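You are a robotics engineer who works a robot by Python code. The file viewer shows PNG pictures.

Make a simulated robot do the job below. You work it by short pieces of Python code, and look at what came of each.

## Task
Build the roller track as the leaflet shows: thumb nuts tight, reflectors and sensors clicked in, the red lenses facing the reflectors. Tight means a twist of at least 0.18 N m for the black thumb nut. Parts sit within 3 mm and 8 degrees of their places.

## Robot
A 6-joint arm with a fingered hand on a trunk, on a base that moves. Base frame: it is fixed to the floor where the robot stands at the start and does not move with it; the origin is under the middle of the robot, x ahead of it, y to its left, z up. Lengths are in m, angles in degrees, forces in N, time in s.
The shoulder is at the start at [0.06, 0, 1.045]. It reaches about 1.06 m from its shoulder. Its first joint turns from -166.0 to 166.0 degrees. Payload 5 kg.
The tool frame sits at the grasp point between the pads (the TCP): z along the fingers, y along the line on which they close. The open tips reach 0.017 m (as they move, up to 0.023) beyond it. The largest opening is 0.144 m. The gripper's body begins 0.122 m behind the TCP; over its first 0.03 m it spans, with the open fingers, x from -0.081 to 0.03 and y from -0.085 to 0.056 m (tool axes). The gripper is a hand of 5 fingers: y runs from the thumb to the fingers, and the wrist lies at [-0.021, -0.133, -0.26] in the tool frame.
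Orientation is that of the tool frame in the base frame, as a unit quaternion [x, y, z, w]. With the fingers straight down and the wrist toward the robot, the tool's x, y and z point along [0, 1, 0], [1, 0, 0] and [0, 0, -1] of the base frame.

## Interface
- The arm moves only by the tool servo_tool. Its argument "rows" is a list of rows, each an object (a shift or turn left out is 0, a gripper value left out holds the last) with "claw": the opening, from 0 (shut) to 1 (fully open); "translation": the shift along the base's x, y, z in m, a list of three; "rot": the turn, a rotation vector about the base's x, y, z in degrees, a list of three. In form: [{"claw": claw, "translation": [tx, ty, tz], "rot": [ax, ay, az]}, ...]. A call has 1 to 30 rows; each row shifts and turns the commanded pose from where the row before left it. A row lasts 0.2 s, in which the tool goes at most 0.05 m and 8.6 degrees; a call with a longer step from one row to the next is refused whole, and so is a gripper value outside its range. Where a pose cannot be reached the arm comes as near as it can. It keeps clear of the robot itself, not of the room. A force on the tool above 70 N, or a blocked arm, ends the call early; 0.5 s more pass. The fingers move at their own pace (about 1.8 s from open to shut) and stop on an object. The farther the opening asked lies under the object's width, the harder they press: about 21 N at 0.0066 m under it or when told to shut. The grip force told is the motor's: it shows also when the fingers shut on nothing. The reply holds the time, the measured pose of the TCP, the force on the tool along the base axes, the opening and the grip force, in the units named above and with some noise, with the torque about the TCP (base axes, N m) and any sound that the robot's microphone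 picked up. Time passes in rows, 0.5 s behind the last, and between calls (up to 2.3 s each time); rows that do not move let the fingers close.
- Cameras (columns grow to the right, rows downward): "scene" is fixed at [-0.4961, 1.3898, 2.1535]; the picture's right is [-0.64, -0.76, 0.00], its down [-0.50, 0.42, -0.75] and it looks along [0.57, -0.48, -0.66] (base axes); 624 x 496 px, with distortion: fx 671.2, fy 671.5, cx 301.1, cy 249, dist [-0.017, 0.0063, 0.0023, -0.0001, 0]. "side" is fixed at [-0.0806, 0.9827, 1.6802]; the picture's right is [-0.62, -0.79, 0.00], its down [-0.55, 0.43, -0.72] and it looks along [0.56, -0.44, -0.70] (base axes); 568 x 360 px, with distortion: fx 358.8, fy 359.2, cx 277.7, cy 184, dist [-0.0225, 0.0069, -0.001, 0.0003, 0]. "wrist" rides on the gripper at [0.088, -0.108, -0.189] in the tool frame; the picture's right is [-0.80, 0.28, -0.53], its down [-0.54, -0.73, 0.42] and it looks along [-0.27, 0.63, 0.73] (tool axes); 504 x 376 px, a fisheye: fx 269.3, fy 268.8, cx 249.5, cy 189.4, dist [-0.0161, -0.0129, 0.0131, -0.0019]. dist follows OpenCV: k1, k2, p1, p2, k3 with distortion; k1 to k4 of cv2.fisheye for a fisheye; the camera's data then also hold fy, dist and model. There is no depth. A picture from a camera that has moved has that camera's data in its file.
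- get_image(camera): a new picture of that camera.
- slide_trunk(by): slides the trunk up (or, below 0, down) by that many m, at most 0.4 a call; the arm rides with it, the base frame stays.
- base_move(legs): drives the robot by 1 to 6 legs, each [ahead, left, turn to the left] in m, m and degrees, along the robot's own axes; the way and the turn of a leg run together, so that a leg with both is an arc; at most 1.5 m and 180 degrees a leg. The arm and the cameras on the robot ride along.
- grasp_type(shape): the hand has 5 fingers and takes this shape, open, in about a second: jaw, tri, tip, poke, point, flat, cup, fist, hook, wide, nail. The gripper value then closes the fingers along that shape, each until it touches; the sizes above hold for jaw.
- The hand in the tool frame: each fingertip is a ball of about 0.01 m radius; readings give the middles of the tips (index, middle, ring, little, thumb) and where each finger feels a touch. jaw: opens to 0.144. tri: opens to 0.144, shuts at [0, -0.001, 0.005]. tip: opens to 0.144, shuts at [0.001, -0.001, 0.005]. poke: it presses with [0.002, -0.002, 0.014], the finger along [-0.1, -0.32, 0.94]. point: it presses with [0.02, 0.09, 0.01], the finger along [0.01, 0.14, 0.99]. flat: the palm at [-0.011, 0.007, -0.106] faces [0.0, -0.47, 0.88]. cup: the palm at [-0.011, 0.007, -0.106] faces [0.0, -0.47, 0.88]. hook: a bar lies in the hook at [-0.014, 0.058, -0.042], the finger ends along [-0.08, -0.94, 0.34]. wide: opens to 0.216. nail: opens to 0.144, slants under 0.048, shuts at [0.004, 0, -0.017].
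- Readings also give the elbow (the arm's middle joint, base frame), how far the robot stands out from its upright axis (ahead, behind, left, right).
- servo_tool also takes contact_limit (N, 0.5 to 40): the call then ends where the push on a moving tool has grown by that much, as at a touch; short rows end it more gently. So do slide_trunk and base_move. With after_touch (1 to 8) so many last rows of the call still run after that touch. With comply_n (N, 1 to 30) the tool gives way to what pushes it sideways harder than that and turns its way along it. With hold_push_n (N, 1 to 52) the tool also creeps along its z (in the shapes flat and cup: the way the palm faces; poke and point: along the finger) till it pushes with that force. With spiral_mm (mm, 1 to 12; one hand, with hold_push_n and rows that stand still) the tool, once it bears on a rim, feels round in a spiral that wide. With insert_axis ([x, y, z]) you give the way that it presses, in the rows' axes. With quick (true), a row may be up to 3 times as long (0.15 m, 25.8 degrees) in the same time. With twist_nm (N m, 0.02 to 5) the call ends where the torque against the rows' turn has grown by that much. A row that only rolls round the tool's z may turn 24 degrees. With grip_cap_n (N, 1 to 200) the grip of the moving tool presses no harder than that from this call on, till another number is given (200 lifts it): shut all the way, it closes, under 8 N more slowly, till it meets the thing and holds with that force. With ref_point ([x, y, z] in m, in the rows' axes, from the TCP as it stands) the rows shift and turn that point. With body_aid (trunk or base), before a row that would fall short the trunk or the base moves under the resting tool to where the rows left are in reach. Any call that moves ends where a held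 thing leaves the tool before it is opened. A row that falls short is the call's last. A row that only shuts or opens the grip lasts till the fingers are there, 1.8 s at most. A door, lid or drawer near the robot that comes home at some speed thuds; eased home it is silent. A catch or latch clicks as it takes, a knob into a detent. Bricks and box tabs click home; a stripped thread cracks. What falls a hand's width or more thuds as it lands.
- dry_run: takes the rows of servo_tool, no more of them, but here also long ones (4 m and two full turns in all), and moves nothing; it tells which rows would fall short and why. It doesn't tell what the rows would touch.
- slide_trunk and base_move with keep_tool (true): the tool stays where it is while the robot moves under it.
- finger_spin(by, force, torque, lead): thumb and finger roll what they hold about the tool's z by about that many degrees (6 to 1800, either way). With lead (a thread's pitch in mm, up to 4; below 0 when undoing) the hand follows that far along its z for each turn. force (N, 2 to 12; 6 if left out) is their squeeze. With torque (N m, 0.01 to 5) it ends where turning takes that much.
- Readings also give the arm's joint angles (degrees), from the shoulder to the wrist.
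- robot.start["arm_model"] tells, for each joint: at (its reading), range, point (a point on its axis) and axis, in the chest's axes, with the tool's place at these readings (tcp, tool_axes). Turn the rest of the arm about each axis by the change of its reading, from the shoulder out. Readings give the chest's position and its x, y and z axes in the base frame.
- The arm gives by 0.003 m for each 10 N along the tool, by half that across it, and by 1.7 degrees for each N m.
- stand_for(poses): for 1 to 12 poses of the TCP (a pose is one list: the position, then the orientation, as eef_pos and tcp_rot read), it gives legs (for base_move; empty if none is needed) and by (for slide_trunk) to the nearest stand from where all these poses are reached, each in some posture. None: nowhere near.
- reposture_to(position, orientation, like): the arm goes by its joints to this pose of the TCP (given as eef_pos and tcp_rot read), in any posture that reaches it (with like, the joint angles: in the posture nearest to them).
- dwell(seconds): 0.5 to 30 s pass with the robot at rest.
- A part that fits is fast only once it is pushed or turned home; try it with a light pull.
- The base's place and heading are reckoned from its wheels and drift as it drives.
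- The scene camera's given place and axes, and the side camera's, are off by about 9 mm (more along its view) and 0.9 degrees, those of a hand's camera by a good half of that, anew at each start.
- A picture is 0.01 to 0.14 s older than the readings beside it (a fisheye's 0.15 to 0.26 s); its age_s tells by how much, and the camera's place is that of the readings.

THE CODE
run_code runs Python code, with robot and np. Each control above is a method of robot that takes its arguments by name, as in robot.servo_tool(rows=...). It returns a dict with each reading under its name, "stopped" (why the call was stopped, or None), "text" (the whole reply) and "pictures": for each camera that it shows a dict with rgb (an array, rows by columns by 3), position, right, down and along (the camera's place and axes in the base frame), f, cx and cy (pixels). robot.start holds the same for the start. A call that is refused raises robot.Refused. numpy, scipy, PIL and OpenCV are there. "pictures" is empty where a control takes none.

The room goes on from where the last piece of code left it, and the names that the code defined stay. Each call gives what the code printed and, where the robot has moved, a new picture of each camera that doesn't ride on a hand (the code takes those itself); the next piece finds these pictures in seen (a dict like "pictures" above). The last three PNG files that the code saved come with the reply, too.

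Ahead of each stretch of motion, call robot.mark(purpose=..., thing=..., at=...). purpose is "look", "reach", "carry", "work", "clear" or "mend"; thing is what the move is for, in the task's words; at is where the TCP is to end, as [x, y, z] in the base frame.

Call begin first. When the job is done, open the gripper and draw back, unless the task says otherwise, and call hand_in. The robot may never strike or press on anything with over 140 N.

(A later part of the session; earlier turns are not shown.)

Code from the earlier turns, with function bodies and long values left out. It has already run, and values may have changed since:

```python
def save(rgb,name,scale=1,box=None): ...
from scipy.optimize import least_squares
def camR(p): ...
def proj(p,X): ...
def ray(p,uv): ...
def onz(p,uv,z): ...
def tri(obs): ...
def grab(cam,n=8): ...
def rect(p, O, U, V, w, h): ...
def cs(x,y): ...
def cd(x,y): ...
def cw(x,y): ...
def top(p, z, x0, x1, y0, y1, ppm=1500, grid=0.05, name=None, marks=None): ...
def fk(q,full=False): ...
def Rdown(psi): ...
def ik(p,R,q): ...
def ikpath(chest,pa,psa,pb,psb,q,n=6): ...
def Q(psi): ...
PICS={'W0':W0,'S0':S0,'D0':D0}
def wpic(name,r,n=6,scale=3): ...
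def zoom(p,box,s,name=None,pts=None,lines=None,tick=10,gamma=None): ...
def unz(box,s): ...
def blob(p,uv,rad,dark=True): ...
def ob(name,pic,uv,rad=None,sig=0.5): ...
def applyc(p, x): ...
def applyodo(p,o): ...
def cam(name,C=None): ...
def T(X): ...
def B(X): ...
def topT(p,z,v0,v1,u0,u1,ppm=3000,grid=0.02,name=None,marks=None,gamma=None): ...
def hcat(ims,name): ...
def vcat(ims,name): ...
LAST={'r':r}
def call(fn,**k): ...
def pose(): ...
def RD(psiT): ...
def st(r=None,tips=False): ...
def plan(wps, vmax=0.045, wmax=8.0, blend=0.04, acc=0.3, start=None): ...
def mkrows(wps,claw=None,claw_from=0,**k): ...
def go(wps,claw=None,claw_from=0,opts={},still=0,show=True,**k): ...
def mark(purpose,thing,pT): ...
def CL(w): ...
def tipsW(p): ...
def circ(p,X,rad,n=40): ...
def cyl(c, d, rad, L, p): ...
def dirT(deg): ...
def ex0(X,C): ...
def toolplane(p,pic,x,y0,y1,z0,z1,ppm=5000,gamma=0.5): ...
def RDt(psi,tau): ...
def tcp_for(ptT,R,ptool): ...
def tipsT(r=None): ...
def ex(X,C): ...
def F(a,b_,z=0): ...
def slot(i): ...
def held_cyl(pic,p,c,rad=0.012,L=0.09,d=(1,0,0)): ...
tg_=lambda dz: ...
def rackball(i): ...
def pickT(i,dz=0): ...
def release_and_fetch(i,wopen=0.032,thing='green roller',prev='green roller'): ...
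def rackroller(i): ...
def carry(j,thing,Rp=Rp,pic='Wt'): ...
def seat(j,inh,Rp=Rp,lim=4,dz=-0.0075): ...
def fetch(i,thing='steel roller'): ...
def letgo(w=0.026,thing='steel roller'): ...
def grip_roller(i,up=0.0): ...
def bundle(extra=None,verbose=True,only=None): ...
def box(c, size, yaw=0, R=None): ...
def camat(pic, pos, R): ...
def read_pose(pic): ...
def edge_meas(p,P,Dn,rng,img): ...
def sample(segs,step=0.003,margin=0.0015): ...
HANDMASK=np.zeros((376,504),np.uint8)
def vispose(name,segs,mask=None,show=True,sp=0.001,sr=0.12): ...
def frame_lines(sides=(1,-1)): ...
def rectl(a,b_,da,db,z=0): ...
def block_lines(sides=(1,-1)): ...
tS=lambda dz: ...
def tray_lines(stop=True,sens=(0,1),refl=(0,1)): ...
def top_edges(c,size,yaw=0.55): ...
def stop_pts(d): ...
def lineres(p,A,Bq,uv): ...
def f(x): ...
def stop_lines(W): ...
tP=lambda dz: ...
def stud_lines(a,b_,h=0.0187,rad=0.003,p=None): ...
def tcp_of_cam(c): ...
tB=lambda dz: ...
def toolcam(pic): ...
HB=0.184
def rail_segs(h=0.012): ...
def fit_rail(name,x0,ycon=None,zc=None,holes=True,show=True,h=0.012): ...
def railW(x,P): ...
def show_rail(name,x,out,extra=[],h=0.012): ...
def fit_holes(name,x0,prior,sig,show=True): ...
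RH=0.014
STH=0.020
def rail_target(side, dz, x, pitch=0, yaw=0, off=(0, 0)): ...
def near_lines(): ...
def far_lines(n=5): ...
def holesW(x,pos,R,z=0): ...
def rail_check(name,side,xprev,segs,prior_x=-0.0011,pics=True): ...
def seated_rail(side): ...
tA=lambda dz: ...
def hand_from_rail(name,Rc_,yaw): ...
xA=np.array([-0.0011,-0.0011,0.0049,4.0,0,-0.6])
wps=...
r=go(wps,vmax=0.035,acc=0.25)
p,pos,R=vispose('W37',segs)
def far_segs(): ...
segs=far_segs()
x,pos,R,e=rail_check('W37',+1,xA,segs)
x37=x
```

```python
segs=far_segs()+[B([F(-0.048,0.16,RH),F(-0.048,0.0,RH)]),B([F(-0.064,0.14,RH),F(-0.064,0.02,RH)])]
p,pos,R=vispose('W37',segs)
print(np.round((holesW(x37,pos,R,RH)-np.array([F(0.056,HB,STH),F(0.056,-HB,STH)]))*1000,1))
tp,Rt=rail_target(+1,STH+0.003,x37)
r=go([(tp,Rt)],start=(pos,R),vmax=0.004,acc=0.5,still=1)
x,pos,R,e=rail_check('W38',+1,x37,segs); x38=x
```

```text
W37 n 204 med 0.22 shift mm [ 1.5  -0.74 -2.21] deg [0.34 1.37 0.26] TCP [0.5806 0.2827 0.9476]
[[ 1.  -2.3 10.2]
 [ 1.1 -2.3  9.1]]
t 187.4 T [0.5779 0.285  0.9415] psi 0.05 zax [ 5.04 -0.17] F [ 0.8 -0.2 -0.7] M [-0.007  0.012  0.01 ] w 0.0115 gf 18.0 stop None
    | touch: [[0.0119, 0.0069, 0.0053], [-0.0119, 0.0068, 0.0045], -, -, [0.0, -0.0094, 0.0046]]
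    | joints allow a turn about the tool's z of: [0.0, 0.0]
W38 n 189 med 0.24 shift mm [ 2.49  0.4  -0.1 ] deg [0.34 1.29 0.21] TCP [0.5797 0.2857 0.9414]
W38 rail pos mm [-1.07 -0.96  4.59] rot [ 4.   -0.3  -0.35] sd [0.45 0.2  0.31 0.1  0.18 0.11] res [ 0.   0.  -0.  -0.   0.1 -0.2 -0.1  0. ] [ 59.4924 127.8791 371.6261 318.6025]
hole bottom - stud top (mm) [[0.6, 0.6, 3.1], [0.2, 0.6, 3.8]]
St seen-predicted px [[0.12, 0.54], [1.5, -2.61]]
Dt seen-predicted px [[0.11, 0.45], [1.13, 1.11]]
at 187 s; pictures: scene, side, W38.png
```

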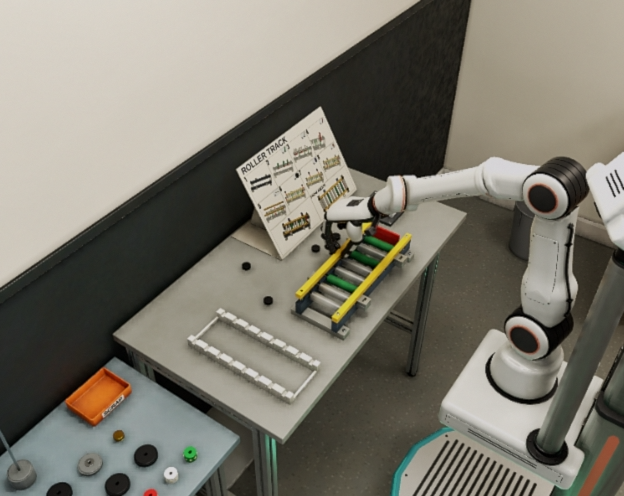

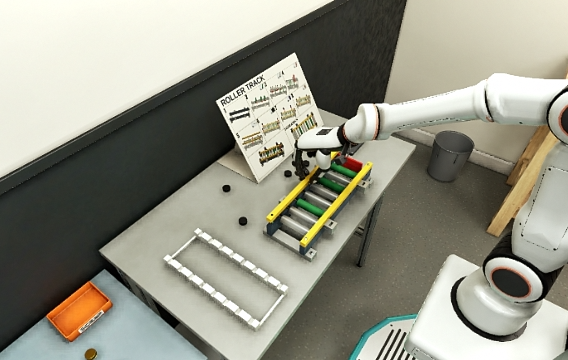

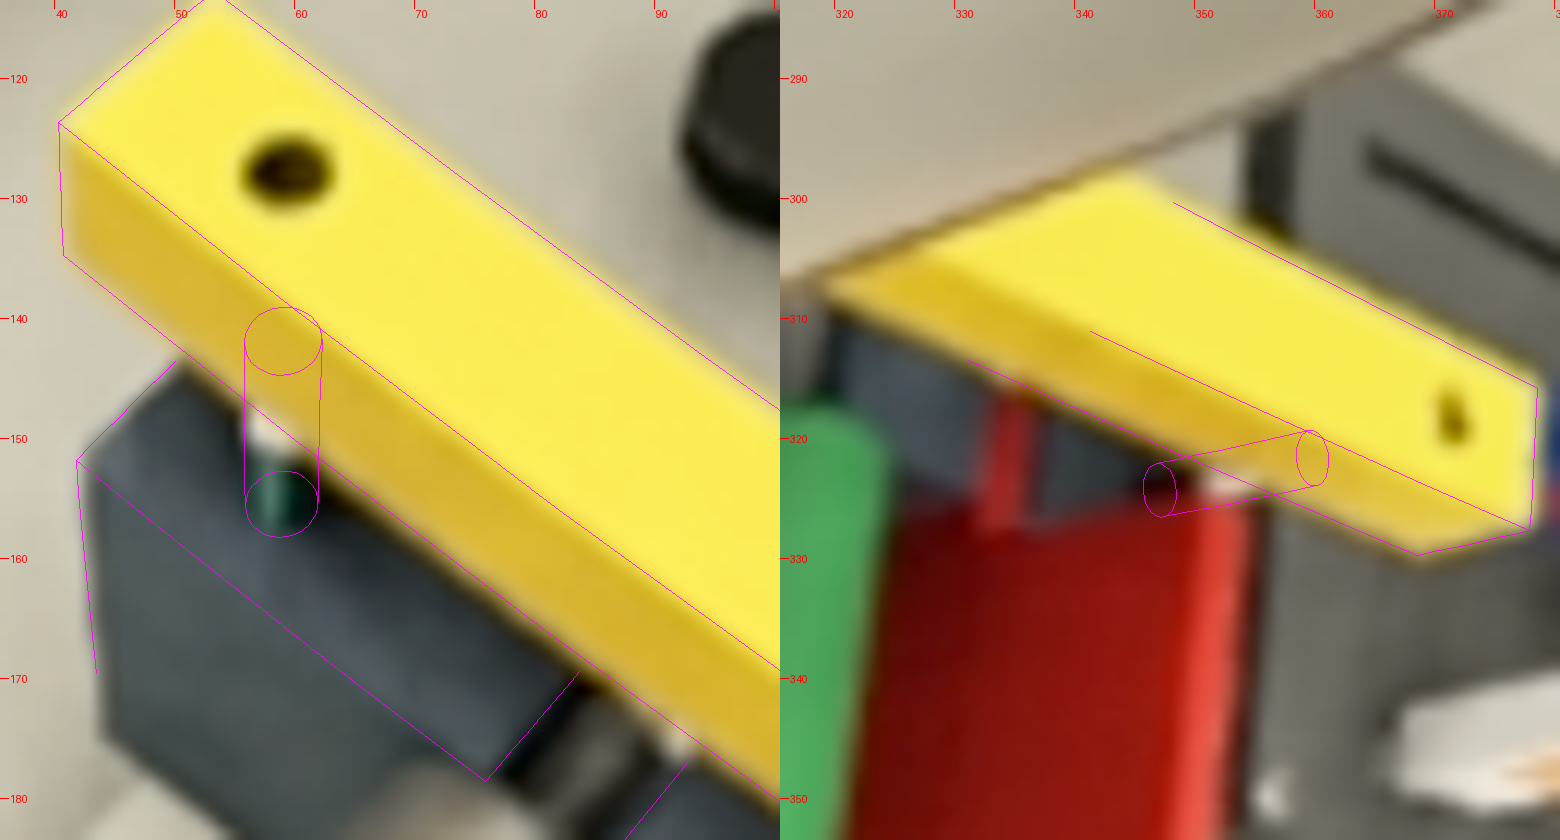

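```python
segs=far_segs()
for nm in ('W37','W38'):
    p,pos,R=vispose(nm,segs)
    print(np.round((holesW(x38,pos,R,RH)-np.array([F(0.056,HB,STH),F(0.056,-HB,STH)]))*1000,1).tolist())
    s2=segs[3:]
    p,pos,R=vispose(nm,s2)
    print(np.round((holesW(x38,pos,R,RH)-np.array([F(0.056,HB,STH),F(0.056,-HB,STH)]))*1000,1).tolist())
p,pos,R=vispose('W38',segs)
L=segs+stud_lines(0.056,HB,STH,p=p)+stud_lines(0.056,-HB,STH,p=p)+[pos+R.apply(railW(x38,s)) for s in rail_segs(RH)]+frame_lines((1,))[-2:]+seated_rail(-1)
zoom(p,(0,100,250,376),6,'a.png',lines=L,gamma=.7)
zoom(p,(290,280,400,376),12,'b.png',lines=L,gamma=.7)
```

```text
W37 n 117 med 0.17 shift mm [-0.29 -0.56 -0.32] deg [-0.01  0.03  0.21] TCP [0.5788 0.2829 0.9495]
[[-0.1, -2.2, 10.9], [-0.7, -2.2, 12.2]]
W37 n 91 med 0.15 shift mm [-0.22 -0.58 -0.41] deg [-0.    0.01  0.25] TCP [0.5789 0.2828 0.9494]
[[-0.2, -2.2, 10.9], [-0.5, -2.2, 12.0]]
W38 n 100 med 0.24 shift mm [0.82 0.56 1.67] deg [-0.    0.03  0.1 ] TCP [0.578  0.2859 0.9432]
[[-0.3, 0.7, 3.8], [-1.4, 0.7, 6.8]]
W38 n 79 med 0.19 shift mm [0.93 0.41 1.73] deg [0.02 0.   0.21] TCP [0.5781 0.2857 0.9433]
[[-0.5, 0.6, 3.9], [-0.9, 0.6, 6.7]]
W38 n 100 med 0.24 shift mm [0.82 0.56 1.67] deg [-0.    0.03  0.1 ] TCP [0.578  0.2859 0.9432]
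at 187 s; pictures: a.png, b.png
```

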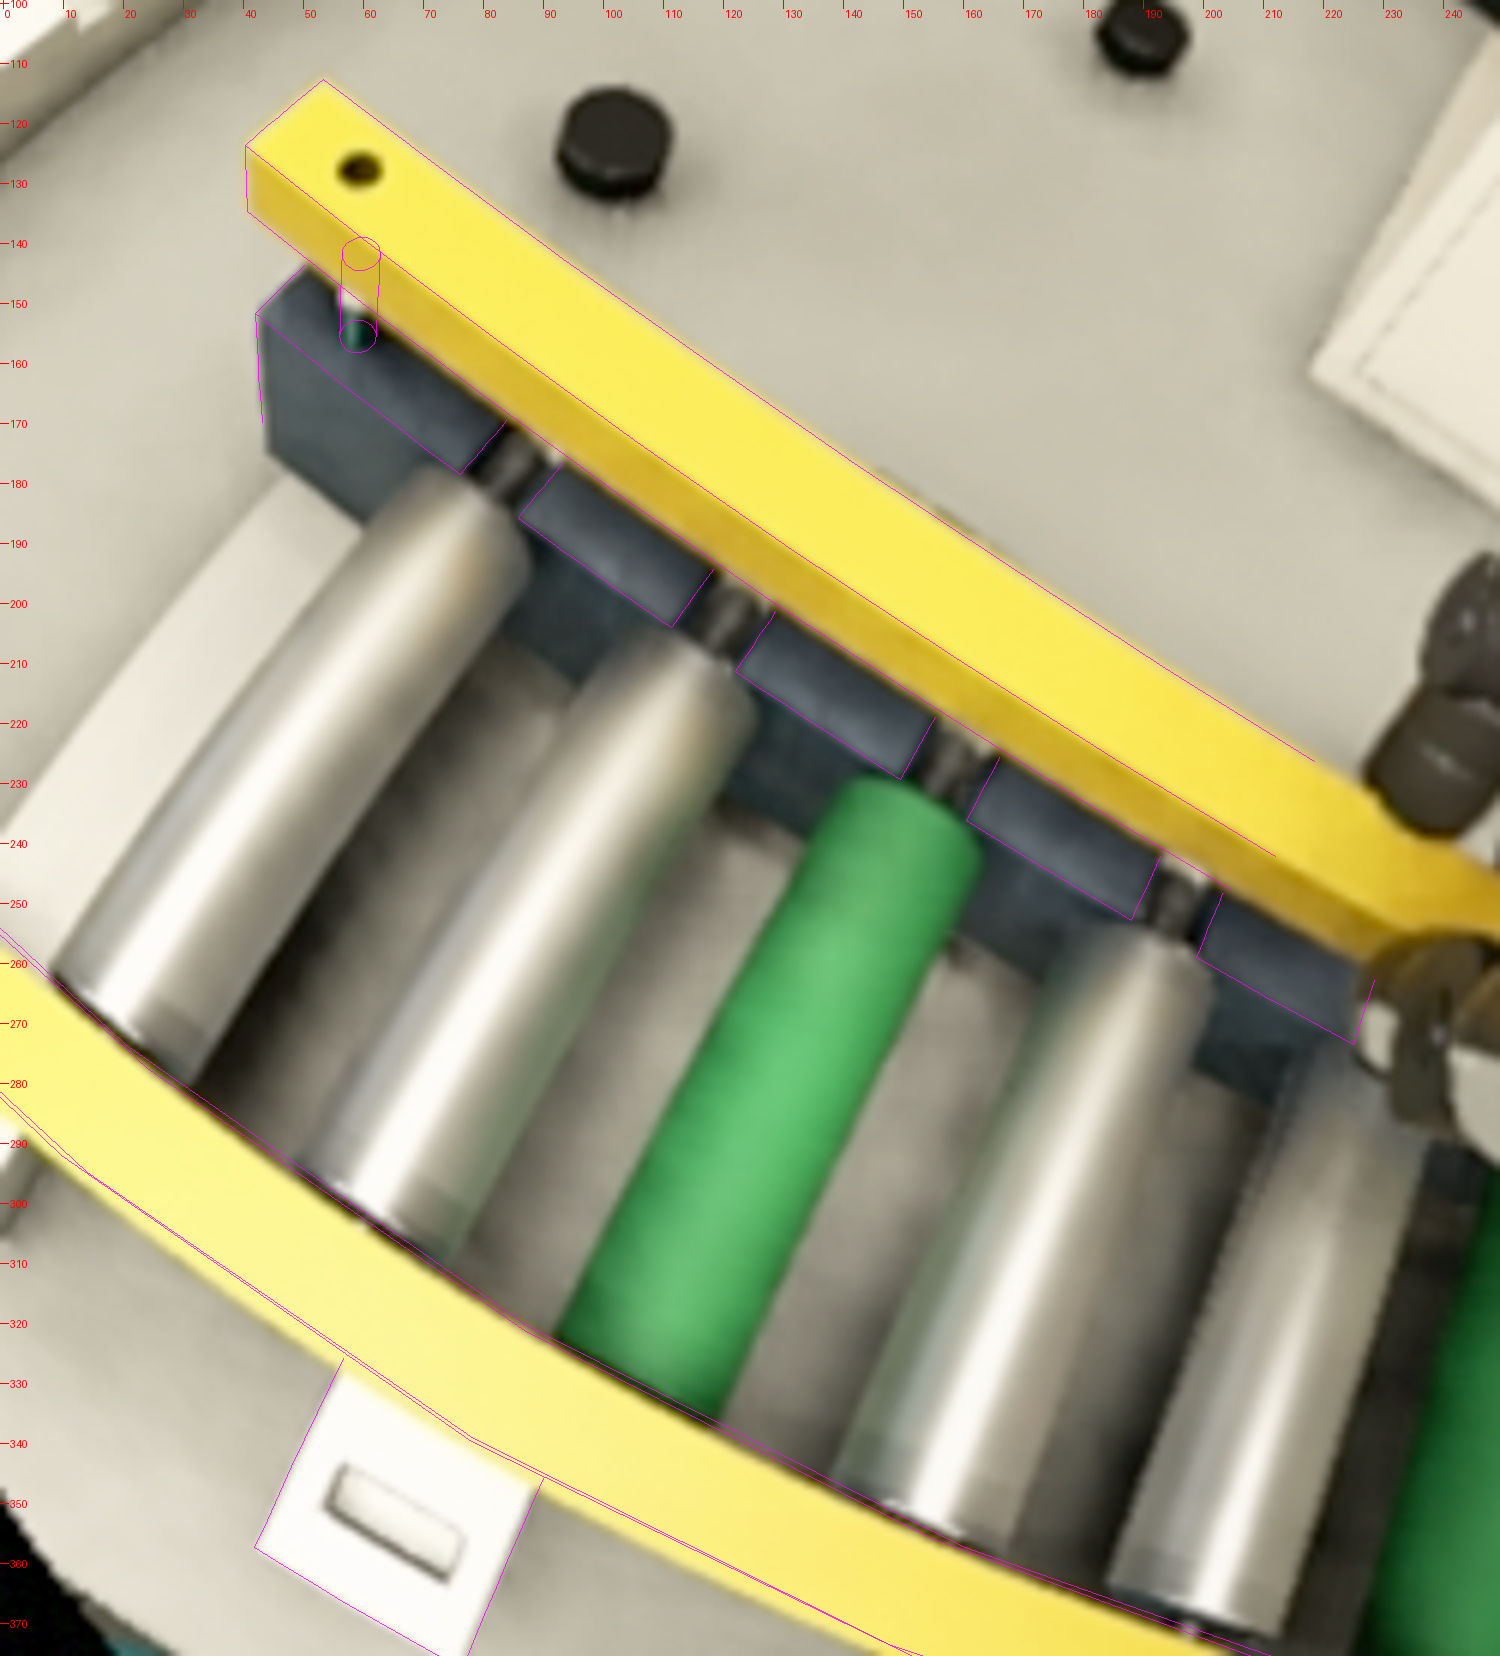

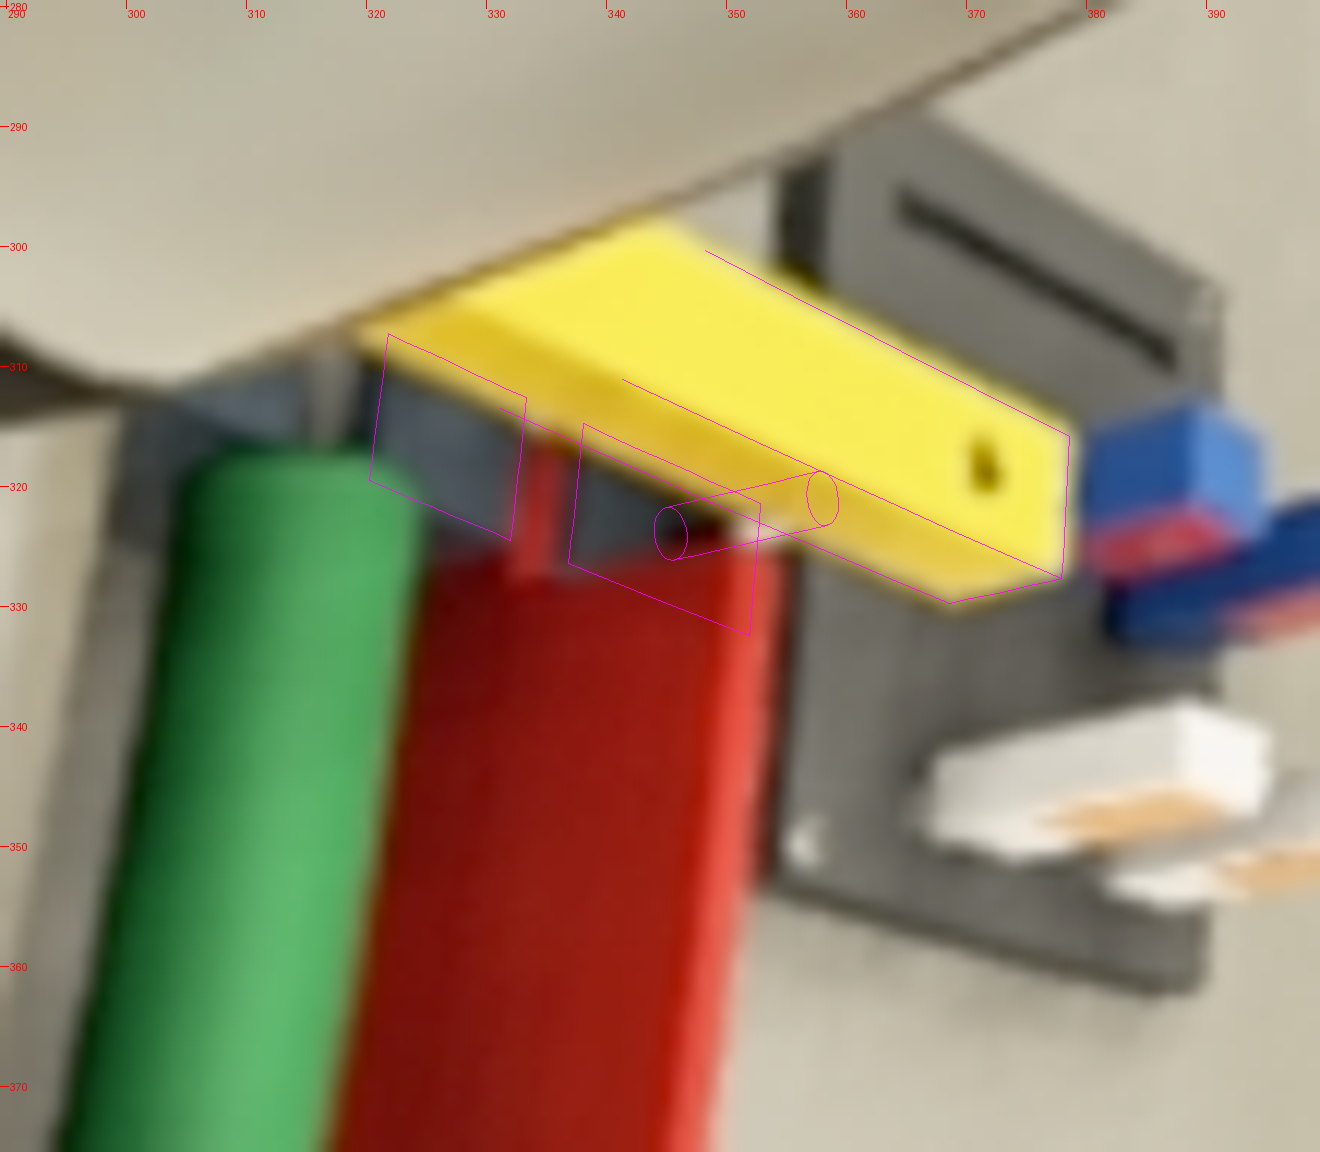

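```python
p,pos,R=vispose('W38',segs)
tp1,Rt=rail_target(+1,STH+0.0015,x38,off=(-0.0002,0.0001))
tp2,_=rail_target(+1,STH-0.010,x38,off=(-0.0002,0.0001))
r=go([(tp1,Rt),(tp2,Rt)],start=(pos,R),vmax=0.0015,wmax=0.6,acc=1,blend=0,opts=dict(contact_limit=2.5))
x,pos,R,e=rail_check('W39',+1,x38,segs); x39=x
```

```text
W38 n 100 med 0.24 shift mm [0.82 0.56 1.67] deg [-0.    0.03  0.1 ] TCP [0.578  0.2859 0.9432]
t 190.0 T [0.5784 0.2848 0.925 ] psi 0.03 zax [4.05 0.37] F [ 0.2 -1.1 -1.2] M [ 0.026 -0.017  0.   ] w 0.0108 gf 17.7 stop None
    | touch: [[0.0129, 0.0078, 0.0049], [-0.0123, 0.0068, 0.0057], -, -, [-0.0002, -0.0093, 0.0049]]
    | joints allow a turn about the tool's z of: [0.0, 0.0]
W39 n 55 med 0.16 shift mm [-0.26  0.63  0.49] deg [-0.    0.02  0.09] TCP [0.5781 0.2857 0.926 ]
W39 rail pos mm [-1.22 -0.81  4.83] rot [ 4.    0.4  -0.56] sd [0.45 0.2  0.31 0.1  0.18 0.12] res [-0.1 -0.1  0.1  0.1 -0.2  0.3  0.3  0. ] [ 59.2757 126.7724 370.0153 318.3277]
hole bottom - stud top (mm) [[-1.2, 0.7, -10.0], [-0.7, 0.7, -14.4]]
St seen-predicted px [[-0.34, -0.39], [3.1, -1.62]]
Dt seen-predicted px [[-0.27, -0.43], [1.4, 0.14]]
at 190 s; pictures: scene, side, W39.png
```

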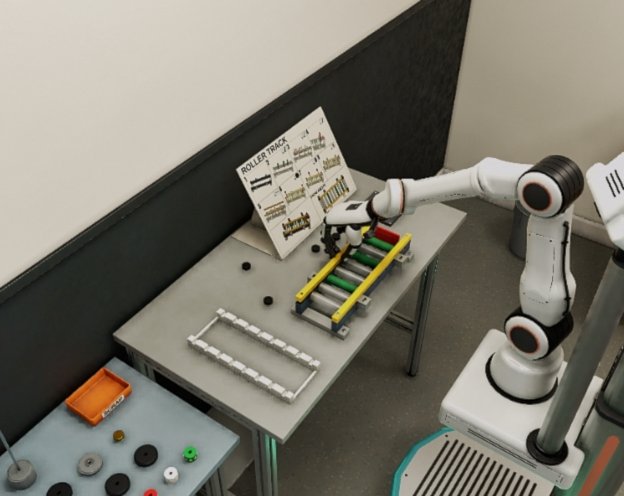

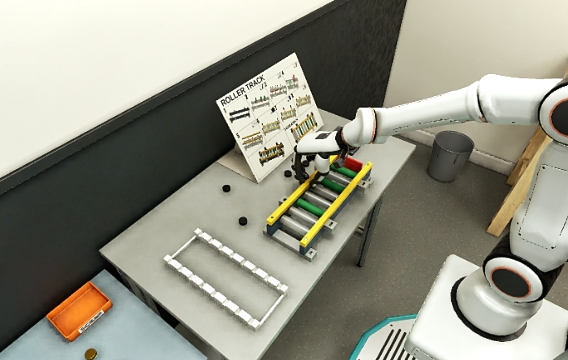

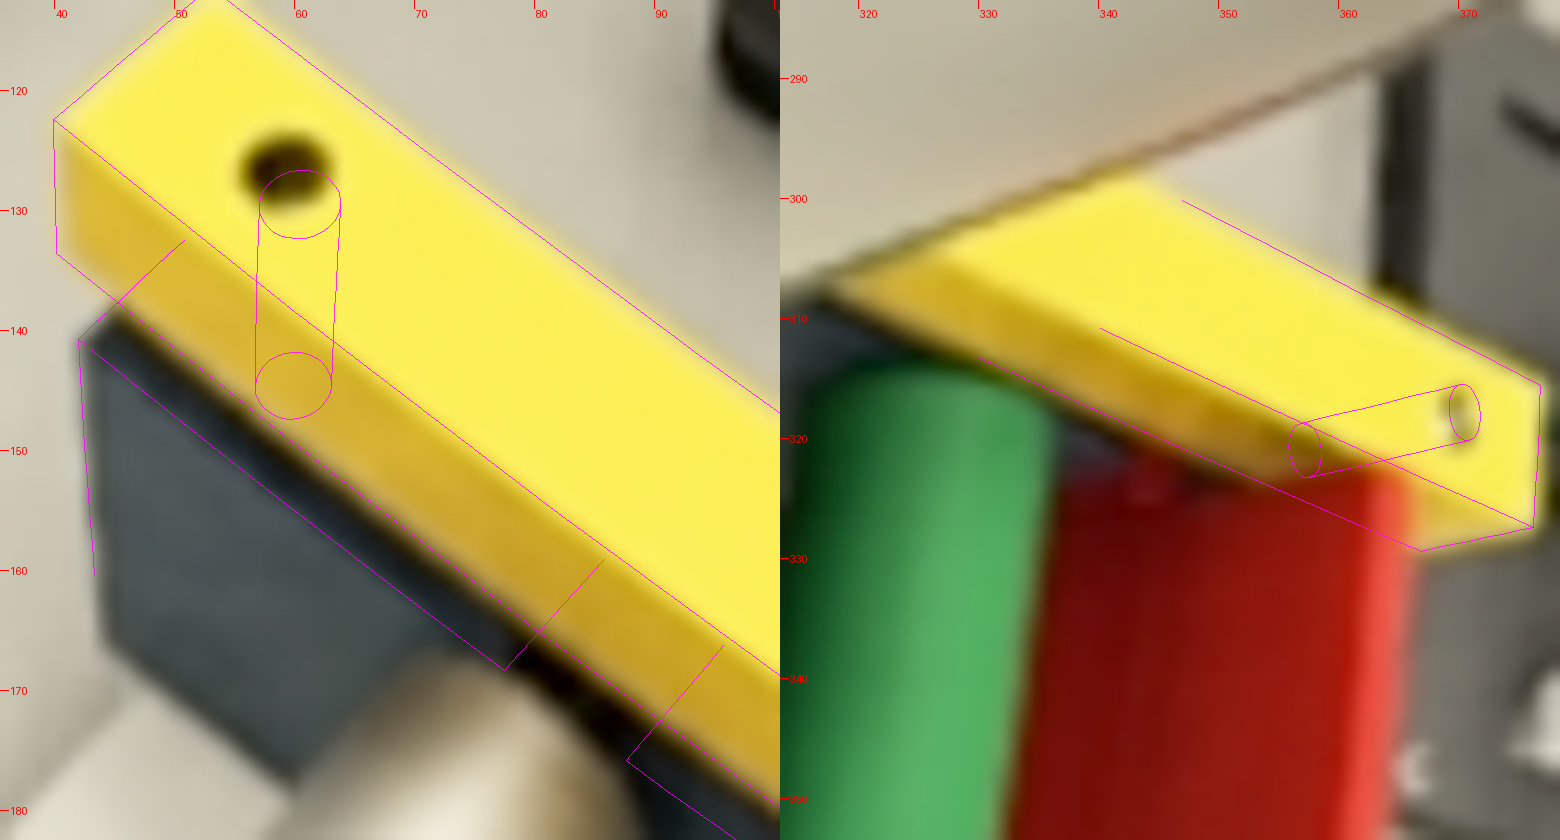

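```python
p0=T(pose()[0])
rows=[{'translation':[0,0,-0.0015]}]*6
r=call('servo_tool',rows=rows,contact_limit=4); st(r)
x,pos,R,e=rail_check('W40',+1,x39,segs[:5]); x40=x
```

```text
t 191.4 T [0.5778 0.2847 0.9243] psi 0.03 zax [4.05 0.37] F [-0.2 -0.  -0.3] M [ 0.015  0.017 -0.03 ] w 0.0108 gf 18.4 stop stopped in row 4: the force on the tool changed by as much as was asked; the commanded pose now lies on the row's line, as far along as the tool got
    | touch: [[0.012, 0.0071, 0.0061], [-0.0122, 0.006, 0.0044], -, -, [0.0, -0.0092, 0.0045]]
    | joints allow a turn about the tool's z of: [0.0, 0.0]
    | stopped in row 4: the force on the tool changed by as much as was asked; the commanded pose now lies on the row's line, as far along as the tool got
W40 n 32 med 0.18 shift mm [-0.12  0.52  0.36] deg [0.01 0.02 0.07] TCP [0.5777 0.2855 0.9234]
W40 rail pos mm [-0.84 -1.15  4.27] rot [ 4.   -0.38 -0.48] sd [0.45 0.2  0.31 0.1  0.18 0.11] res [ 0.3  0.1 -0.2 -0.2  0.5 -0.7 -0.8 -0. ] [ 58.7746 128.1109 371.96   318.3545]
hole bottom - stud top (mm) [[-1.6, 0.7, -14.3], [-1.9, 0.7, -14.2]]
St seen-predicted px [[-0.38, -0.81], [-0.43, -2.69]]
Dt seen-predicted px [[-0.18, -0.48], [0.74, 0.39]]
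at 191 s; pictures: scene, side, W40.png
```

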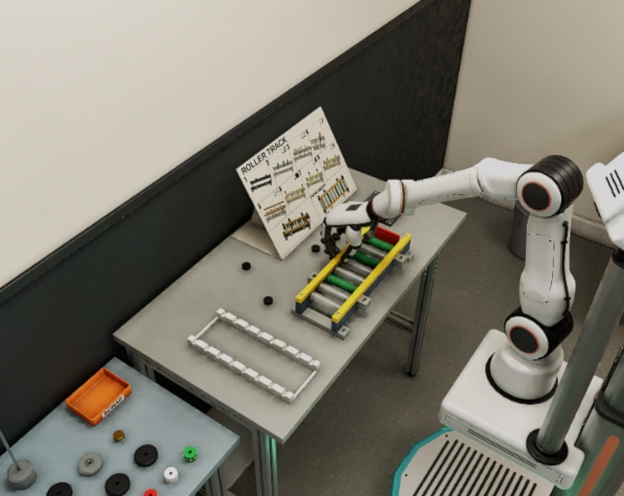

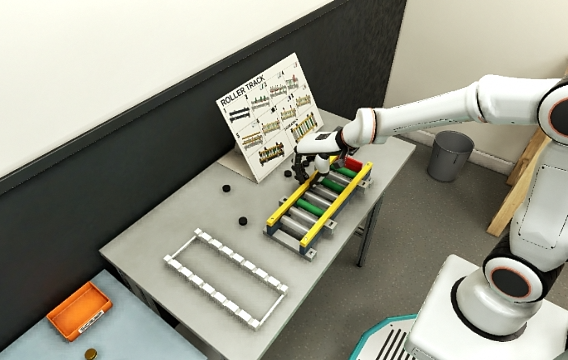

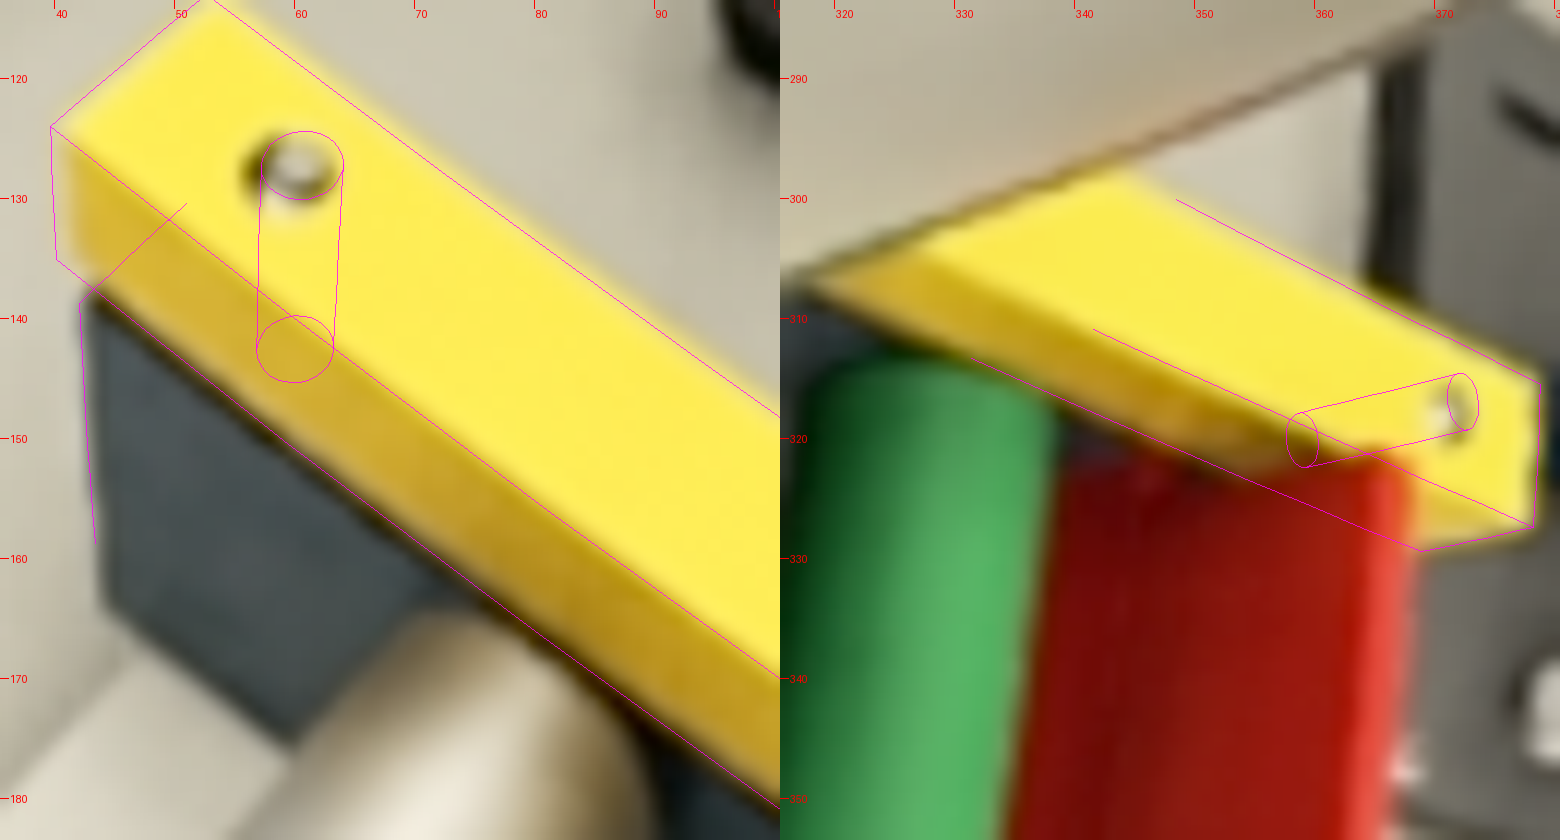

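```python
print(list(PICS.keys()))
NUT={1:np.array([0.6735,0.1498]),2:np.array([0.6938,0.2299]),3:np.array([0.6787,0.4829]),4:np.array([0.8143,0.4093])}
cands=[]
for n in PICS:
    if not n.startswith('W'): continue
    pic=PICS[n]
    try: c=camat(pic,*pic['vis']) if 'vis' in pic else cam(n)
    except Exception as ex: continue
    for k,xy in NUT.items():
        P=B([xy[0],xy[1],0.847]); d=P-c['position']
        if d@c['along']/np.linalg.norm(d)<0.6: continue
        uv=proj(c,[P])[0]
        if 15<uv[0]<490 and 15<uv[1]<360 and HANDMASK[int(uv[1]),int(uv[0])]==0:
            cands.append((np.linalg.norm(d),n,k,uv,np.degrees(np.arcsin(-d[2]/np.linalg.norm(d)))))
cands.sort(key=lambda t:t[0])
for c in cands[:40]: print(round(c[0],3),c[1],c[2],np.round(c[3]),round(c[4]))
```

```text
['W0', 'S0', 'D0', 'W1', 'W2', 'S2', 'D2', 'W3', 'W4', 'W5', 'W6', 'W7', 'W8', 'W9', 'W10', 'W11', 'W12', 'W13', 'W14', 'W15', 'W16', 'W17', 'W18', 'W19', 'W20', 'W21', 'W22', 'W23', 'W24', 'W25', 'S25', 'D25', 'W26', 'W27', 'W28', 'W29', 'W30', 'W31', 'S31', 'D31', 'W32', 'St', 'Dt', 'W33', 'W34', 'W35', 'W36', 'Sa', 'Da', 'W37', 'W38', 'W39', 'W40']
0.242 W13 3 [ 18. 261.] 67
0.248 W29 3 [224. 189.] 48
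0.253 W15 3 [ 43. 225.] 61
0.254 W12 2 [ 19. 236.] 66
0.255 W30 3 [221. 192.] 49
0.263 W28 3 [215. 193.] 49
0.267 W23 1 [ 46. 139.] 52
0.267 W27 1 [ 67. 219.] 66
0.269 W21 2 [ 49. 199.] 65
0.276 W20 2 [ 49. 204.] 66
0.277 W12 1 [ 84. 189.] 57
0.282 W26 1 [ 67. 225.] 67
0.284 W24 1 [ 44. 151.] 54
0.286 W11 2 [ 69. 178.] 55
0.294 W21 1 [111. 155.] 56
0.294 W22 1 [ 43. 161.] 56
0.301 W20 1 [110. 160.] 57
0.305 W25 1 [ 72. 228.] 70
0.307 W16 2 [ 87. 160.] 47
0.311 W29 4 [149.  74.] 36
0.317 W30 4 [148.  79.] 37
0.32 W18 2 [115. 124.] 47
0.324 W19 2 [114. 127.] 47
0.326 W28 4 [145.  83.] 38
0.327 W11 1 [125. 147.] 46
0.331 W17 2 [114. 132.] 48
0.346 W40 3 [106. 113.] 46
0.348 W9 2 [134. 112.] 38
0.348 W39 3 [106. 115.] 46
0.349 W8 2 [134. 112.] 38
0.358 W16 1 [136. 137.] 39
0.36 W38 3 [102. 124.] 47
0.365 W37 3 [101. 126.] 48
0.371 W18 1 [162. 102.] 39
0.374 W19 1 [161. 104.] 39
0.381 W17 1 [160. 110.] 40
0.382 W14 2 [142. 108.] 32
0.384 W7 2 [121. 136.] 44
0.392 W13 2 [138. 119.] 35
0.407 W9 1 [174.  97.] 32
at 191 s; pictures: none, as the robot has not moved
```

```python
def camv(n):
    pic=PICS[n]; return camat(pic,*pic['vis']) if 'vis' in pic else cam(n)
ims=[]
for n,k in [('W29',3),('W13',3),('W23',1),('W29',4),('W9',2),('W14',2),('W15',3),('W21',2)]:
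    c=camv(n); xy=NUT[k]; uv=proj(c,[B([xy[0],xy[1],0.847])])[0].astype(int)
    L=cyl([xy[0],xy[1],0.847],[0,0,1],0.012,0.016,c)
    ims.append(zoom(c,(uv[0]-20,uv[1]-20,uv[0]+20,uv[1]+22),10,lines=None,gamma=.45))
vcat([hcat(ims[:4],'t1.png'),hcat(ims[4:],'t2.png')],'a.png') if False else None
hcat(ims[:4],'t1.png'); hcat(ims[4:],'t2.png')
```

```text
at 191 s; pictures: t1.png, t2.png
```

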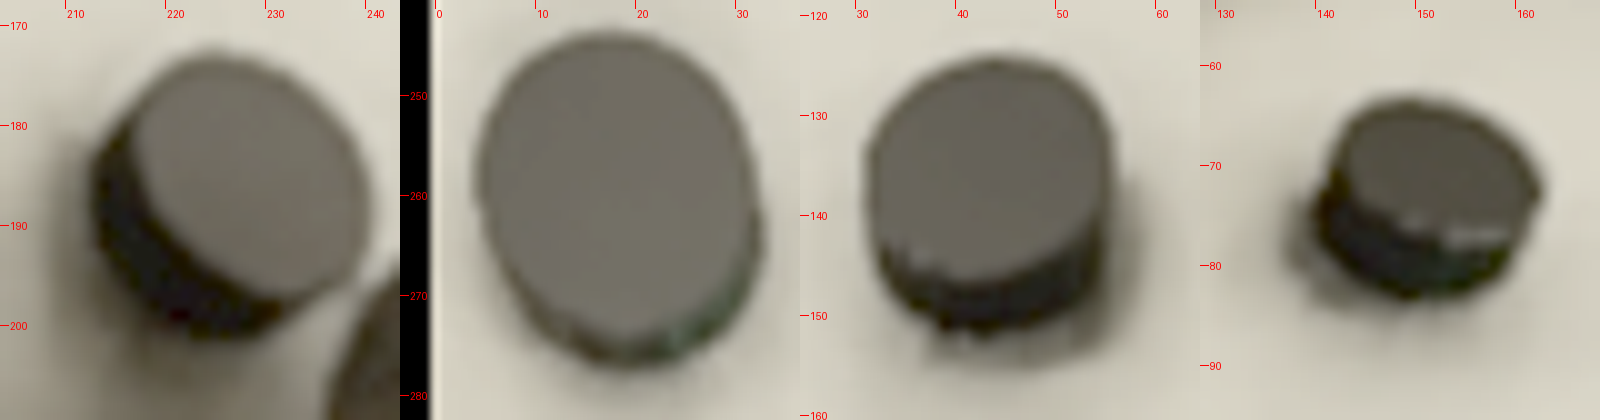

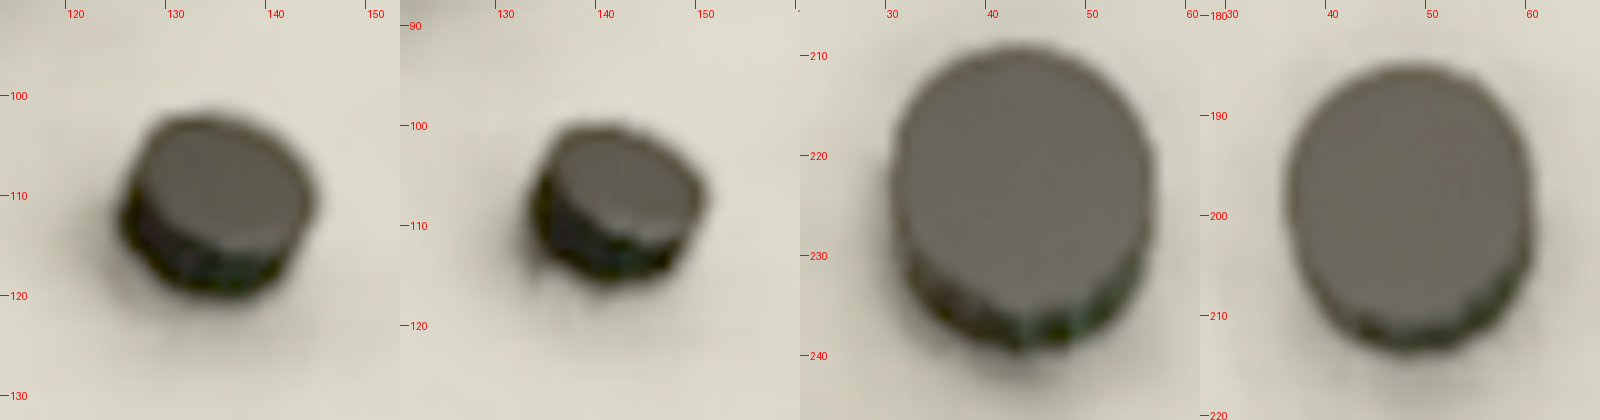

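```python
import cv2
from scipy.ndimage import map_coordinates, gaussian_filter
ANG=np.linspace(0,2*np.pi,24,endpoint=False); DIRS=np.c_[np.cos(ANG),np.sin(ANG)]
def sil(c,uv,rad=22):
    g=c['rgb'].astype(float).mean(2); u0,v0=int(round(uv[0])),int(round(uv[1]))
    x0,y0=max(0,u0-rad),max(0,v0-rad); sub=g[y0:v0+rad+1,x0:u0+rad+1]
    S=8; big=cv2.resize(sub,None,fx=S,fy=S,interpolation=cv2.INTER_CUBIC)
    bg=np.percentile(sub,70); fg=np.percentile(sub[rad-3:rad+4,min(rad,u0)-3:min(rad,u0)+4],50)
    m=(big<(bg*0.85+fg)/2).astype(np.uint8); n,lab=cv2.connectedComponents(m); l=lab[(v0-y0)*S,(u0-x0)*S]
    ys,xs=np.nonzero(lab==l); P=np.c_[(xs+.5)/S-.5+x0,(ys+.5)/S-.5+y0]
    return (P@DIRS.T).max(0), len(P)/S/S
def cylsup(c,xy,rad,z0,z1):
    a=np.linspace(0,2*np.pi,60); P=np.concatenate([np.c_[xy[0]+rad*np.cos(a),xy[1]+rad*np.sin(a),np.full(60,z)] for z in (z0,z1)])
    return (proj(c,B(P))@DIRS.T).max(0)
obsN=[]
for d,n,k,uv,el in cands:
    if d>0.40 or (n,k) in [('W30',3),('W28',3),('W29',3)]: continue
    c=camv(n); s,ar=sil(c,uv); m=cylsup(c,NUT[k],0.012,0.842,0.853)
    if np.abs(s-m).max()<4: obsN.append((n,k,c,s))
print(len(obsN))
def fN(x):
    out=[]
    for i,(n,k,c,s) in enumerate(obsN):
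        out.append((cylsup(c,x[4+2*(k-1):6+2*(k-1)],x[0],x[1],x[2])+x[3]+DIRS@x[12+2*i:14+2*i]-s)/0.3)
    return np.r_[np.concatenate(out),x[12:]/0.25,x[3]/0.2]
x=np.r_[0.012,0.842,0.853,0,np.concatenate([NUT[k] for k in (1,2,3,4)]),np.zeros(2*len(obsN))]
res=least_squares(fN,x,x_scale=[1e-3]*3+[.1]+[1e-3]*8+[.3]*(2*len(obsN)),loss='soft_l1'); x=res.x
print('rad,z0,z1,bias',x[:4]); print(x[4:12].reshape(4,2)); print(np.round(x[12:].reshape(-1,2),1).tolist()); print(np.median(np.abs(res.fun)))
xN=x
```

```text
35
rad,z0,z1,bias [ 0.0129  0.8399  0.8531 -0.1611]
[[0.6732 0.1499]
 [0.6933 0.2302]
 [0.6779 0.483 ]
 [0.8138 0.4101]]
[[-0.1, -0.3], [0.1, -0.1], [-0.0, -0.2], [-1.4, 0.4], [-0.5, -0.0], [-0.0, -0.1], [-0.0, 0.0], [0.1, -0.1], [-0.3, 0.1], [0.2, -0.0], [-0.0, 0.0], [0.1, -1.8], [0.0, -0.1], [-0.1, 0.2], [0.0, 0.4], [0.8, -0.5], [-0.0, -0.3], [-0.0, 0.3], [0.0, 0.0], [-0.0, 0.1], [0.0, 0.0], [-0.0, 0.1], [-0.2, 0.2], [-0.1, -0.1], [-0.2, 0.1], [0.0, 0.0], [0.1, -0.1], [0.1, -0.1], [-0.1, -0.2], [-0.1, 0.2], [0.1, -0.0], [-0.1, 0.1], [-0.1, 0.3], [-0.1, -0.1], [0.0, -0.0]]
0.7570083457417809
at 191 s; pictures: none, as the robot has not moved
```

```python
NUT={k:xN[4+2*(k-1):6+2*(k-1)].copy() for k in (1,2,3,4)}
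am=robot.start['arm_model']; print(am)
print(LAST['r']['text'])
```

```text
{'at': [12.05, -18.0, 0.0, 106.75, -8.76, 64.66, -32.3], 'range': [[-164.0, 164.0], [-84.0, 118.0], [0.0, 0.0], [2.0, 147.0], [-164.0, 164.0], [-164.0, 164.0], [-172.0, 172.0]], 'point': [[0.0597, -0.0003, -0.1714], [0.0596, -0.0003, 0.0003], [0.0275, 0.0065, 0.1012], [-0.011, 0.0146, 0.3488], [0.1166, -0.0126, 0.3908], [0.3893, -0.0709, 0.3969], [0.4315, -0.0709, 0.341]], 'axis': [[0.0003, 0.0003, -1.0], [0.2088, 0.978, 0.0004], [0.0, 0.0, 0.0], [0.2088, 0.978, 0.0004], [0.9777, -0.2088, 0.022], [0.6706, 0.732, -0.1205], [0.6021, 0.0002, -0.7984]], 'slides': [False, False, False, False, False, False, False], 'tcp': [0.5228, -0.0495, 0.1368], 'tool_axes': [[0.0, 1.0, 0.0002], [1.0, 0.0, 0.0004], [0.0004, 0.0002, -1.0]]}
t: 191.4
eef_pos: [0.4844, 0.4245, 0.9243]
tcp_rot: [0.608, 0.793, 0.03, 0.019]
contact_force: [-0.2, -0.1, -0.3]
torque: [0.01, 0.02, -0.03]
grip_width: 0.0108
grasp_force: 18.4
shape: tri
fingertips: [[0.0123, 0.0142, 0.0058], [-0.012, 0.0148, 0.0046], [-0.0349, -0.0059, -0.093], [-0.0512, -0.0066, -0.1], [0.0005, -0.0168, 0.0037]]
touch: [[0.012, 0.0071, 0.0061], [-0.0122, 0.006, 0.0044], -, -, [0.0, -0.0092, 0.0045]]
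joint angles: [10.8, 4.7, 0.0, 123.0, 28.8, 16.1, -44.3]
elbow: [-0.0034, 0.3383, 1.3952]
joints allow a turn about the tool's z of: [0.0, 0.0]
trunk travel left (down, up): [-0.454, 0.136]
robot x, y, heading: [-0.1271, 0.3217, 14.7]
stands out: [0.692, 0.319, 0.319, 0.319]
chest position: [-0.1302, 0.3194, 1.0459]
chest axes: [[0.967, 0.2547, -0.0009], [-0.2547, 0.967, -0.0003], [0.0008, 0.0005, 1.0]]
stopped in row 4: the force on the tool changed by as much as was asked; the commanded pose now lies on the row's line, as far along as the tool got
at 191 s; pictures: none, as the robot has not moved
```

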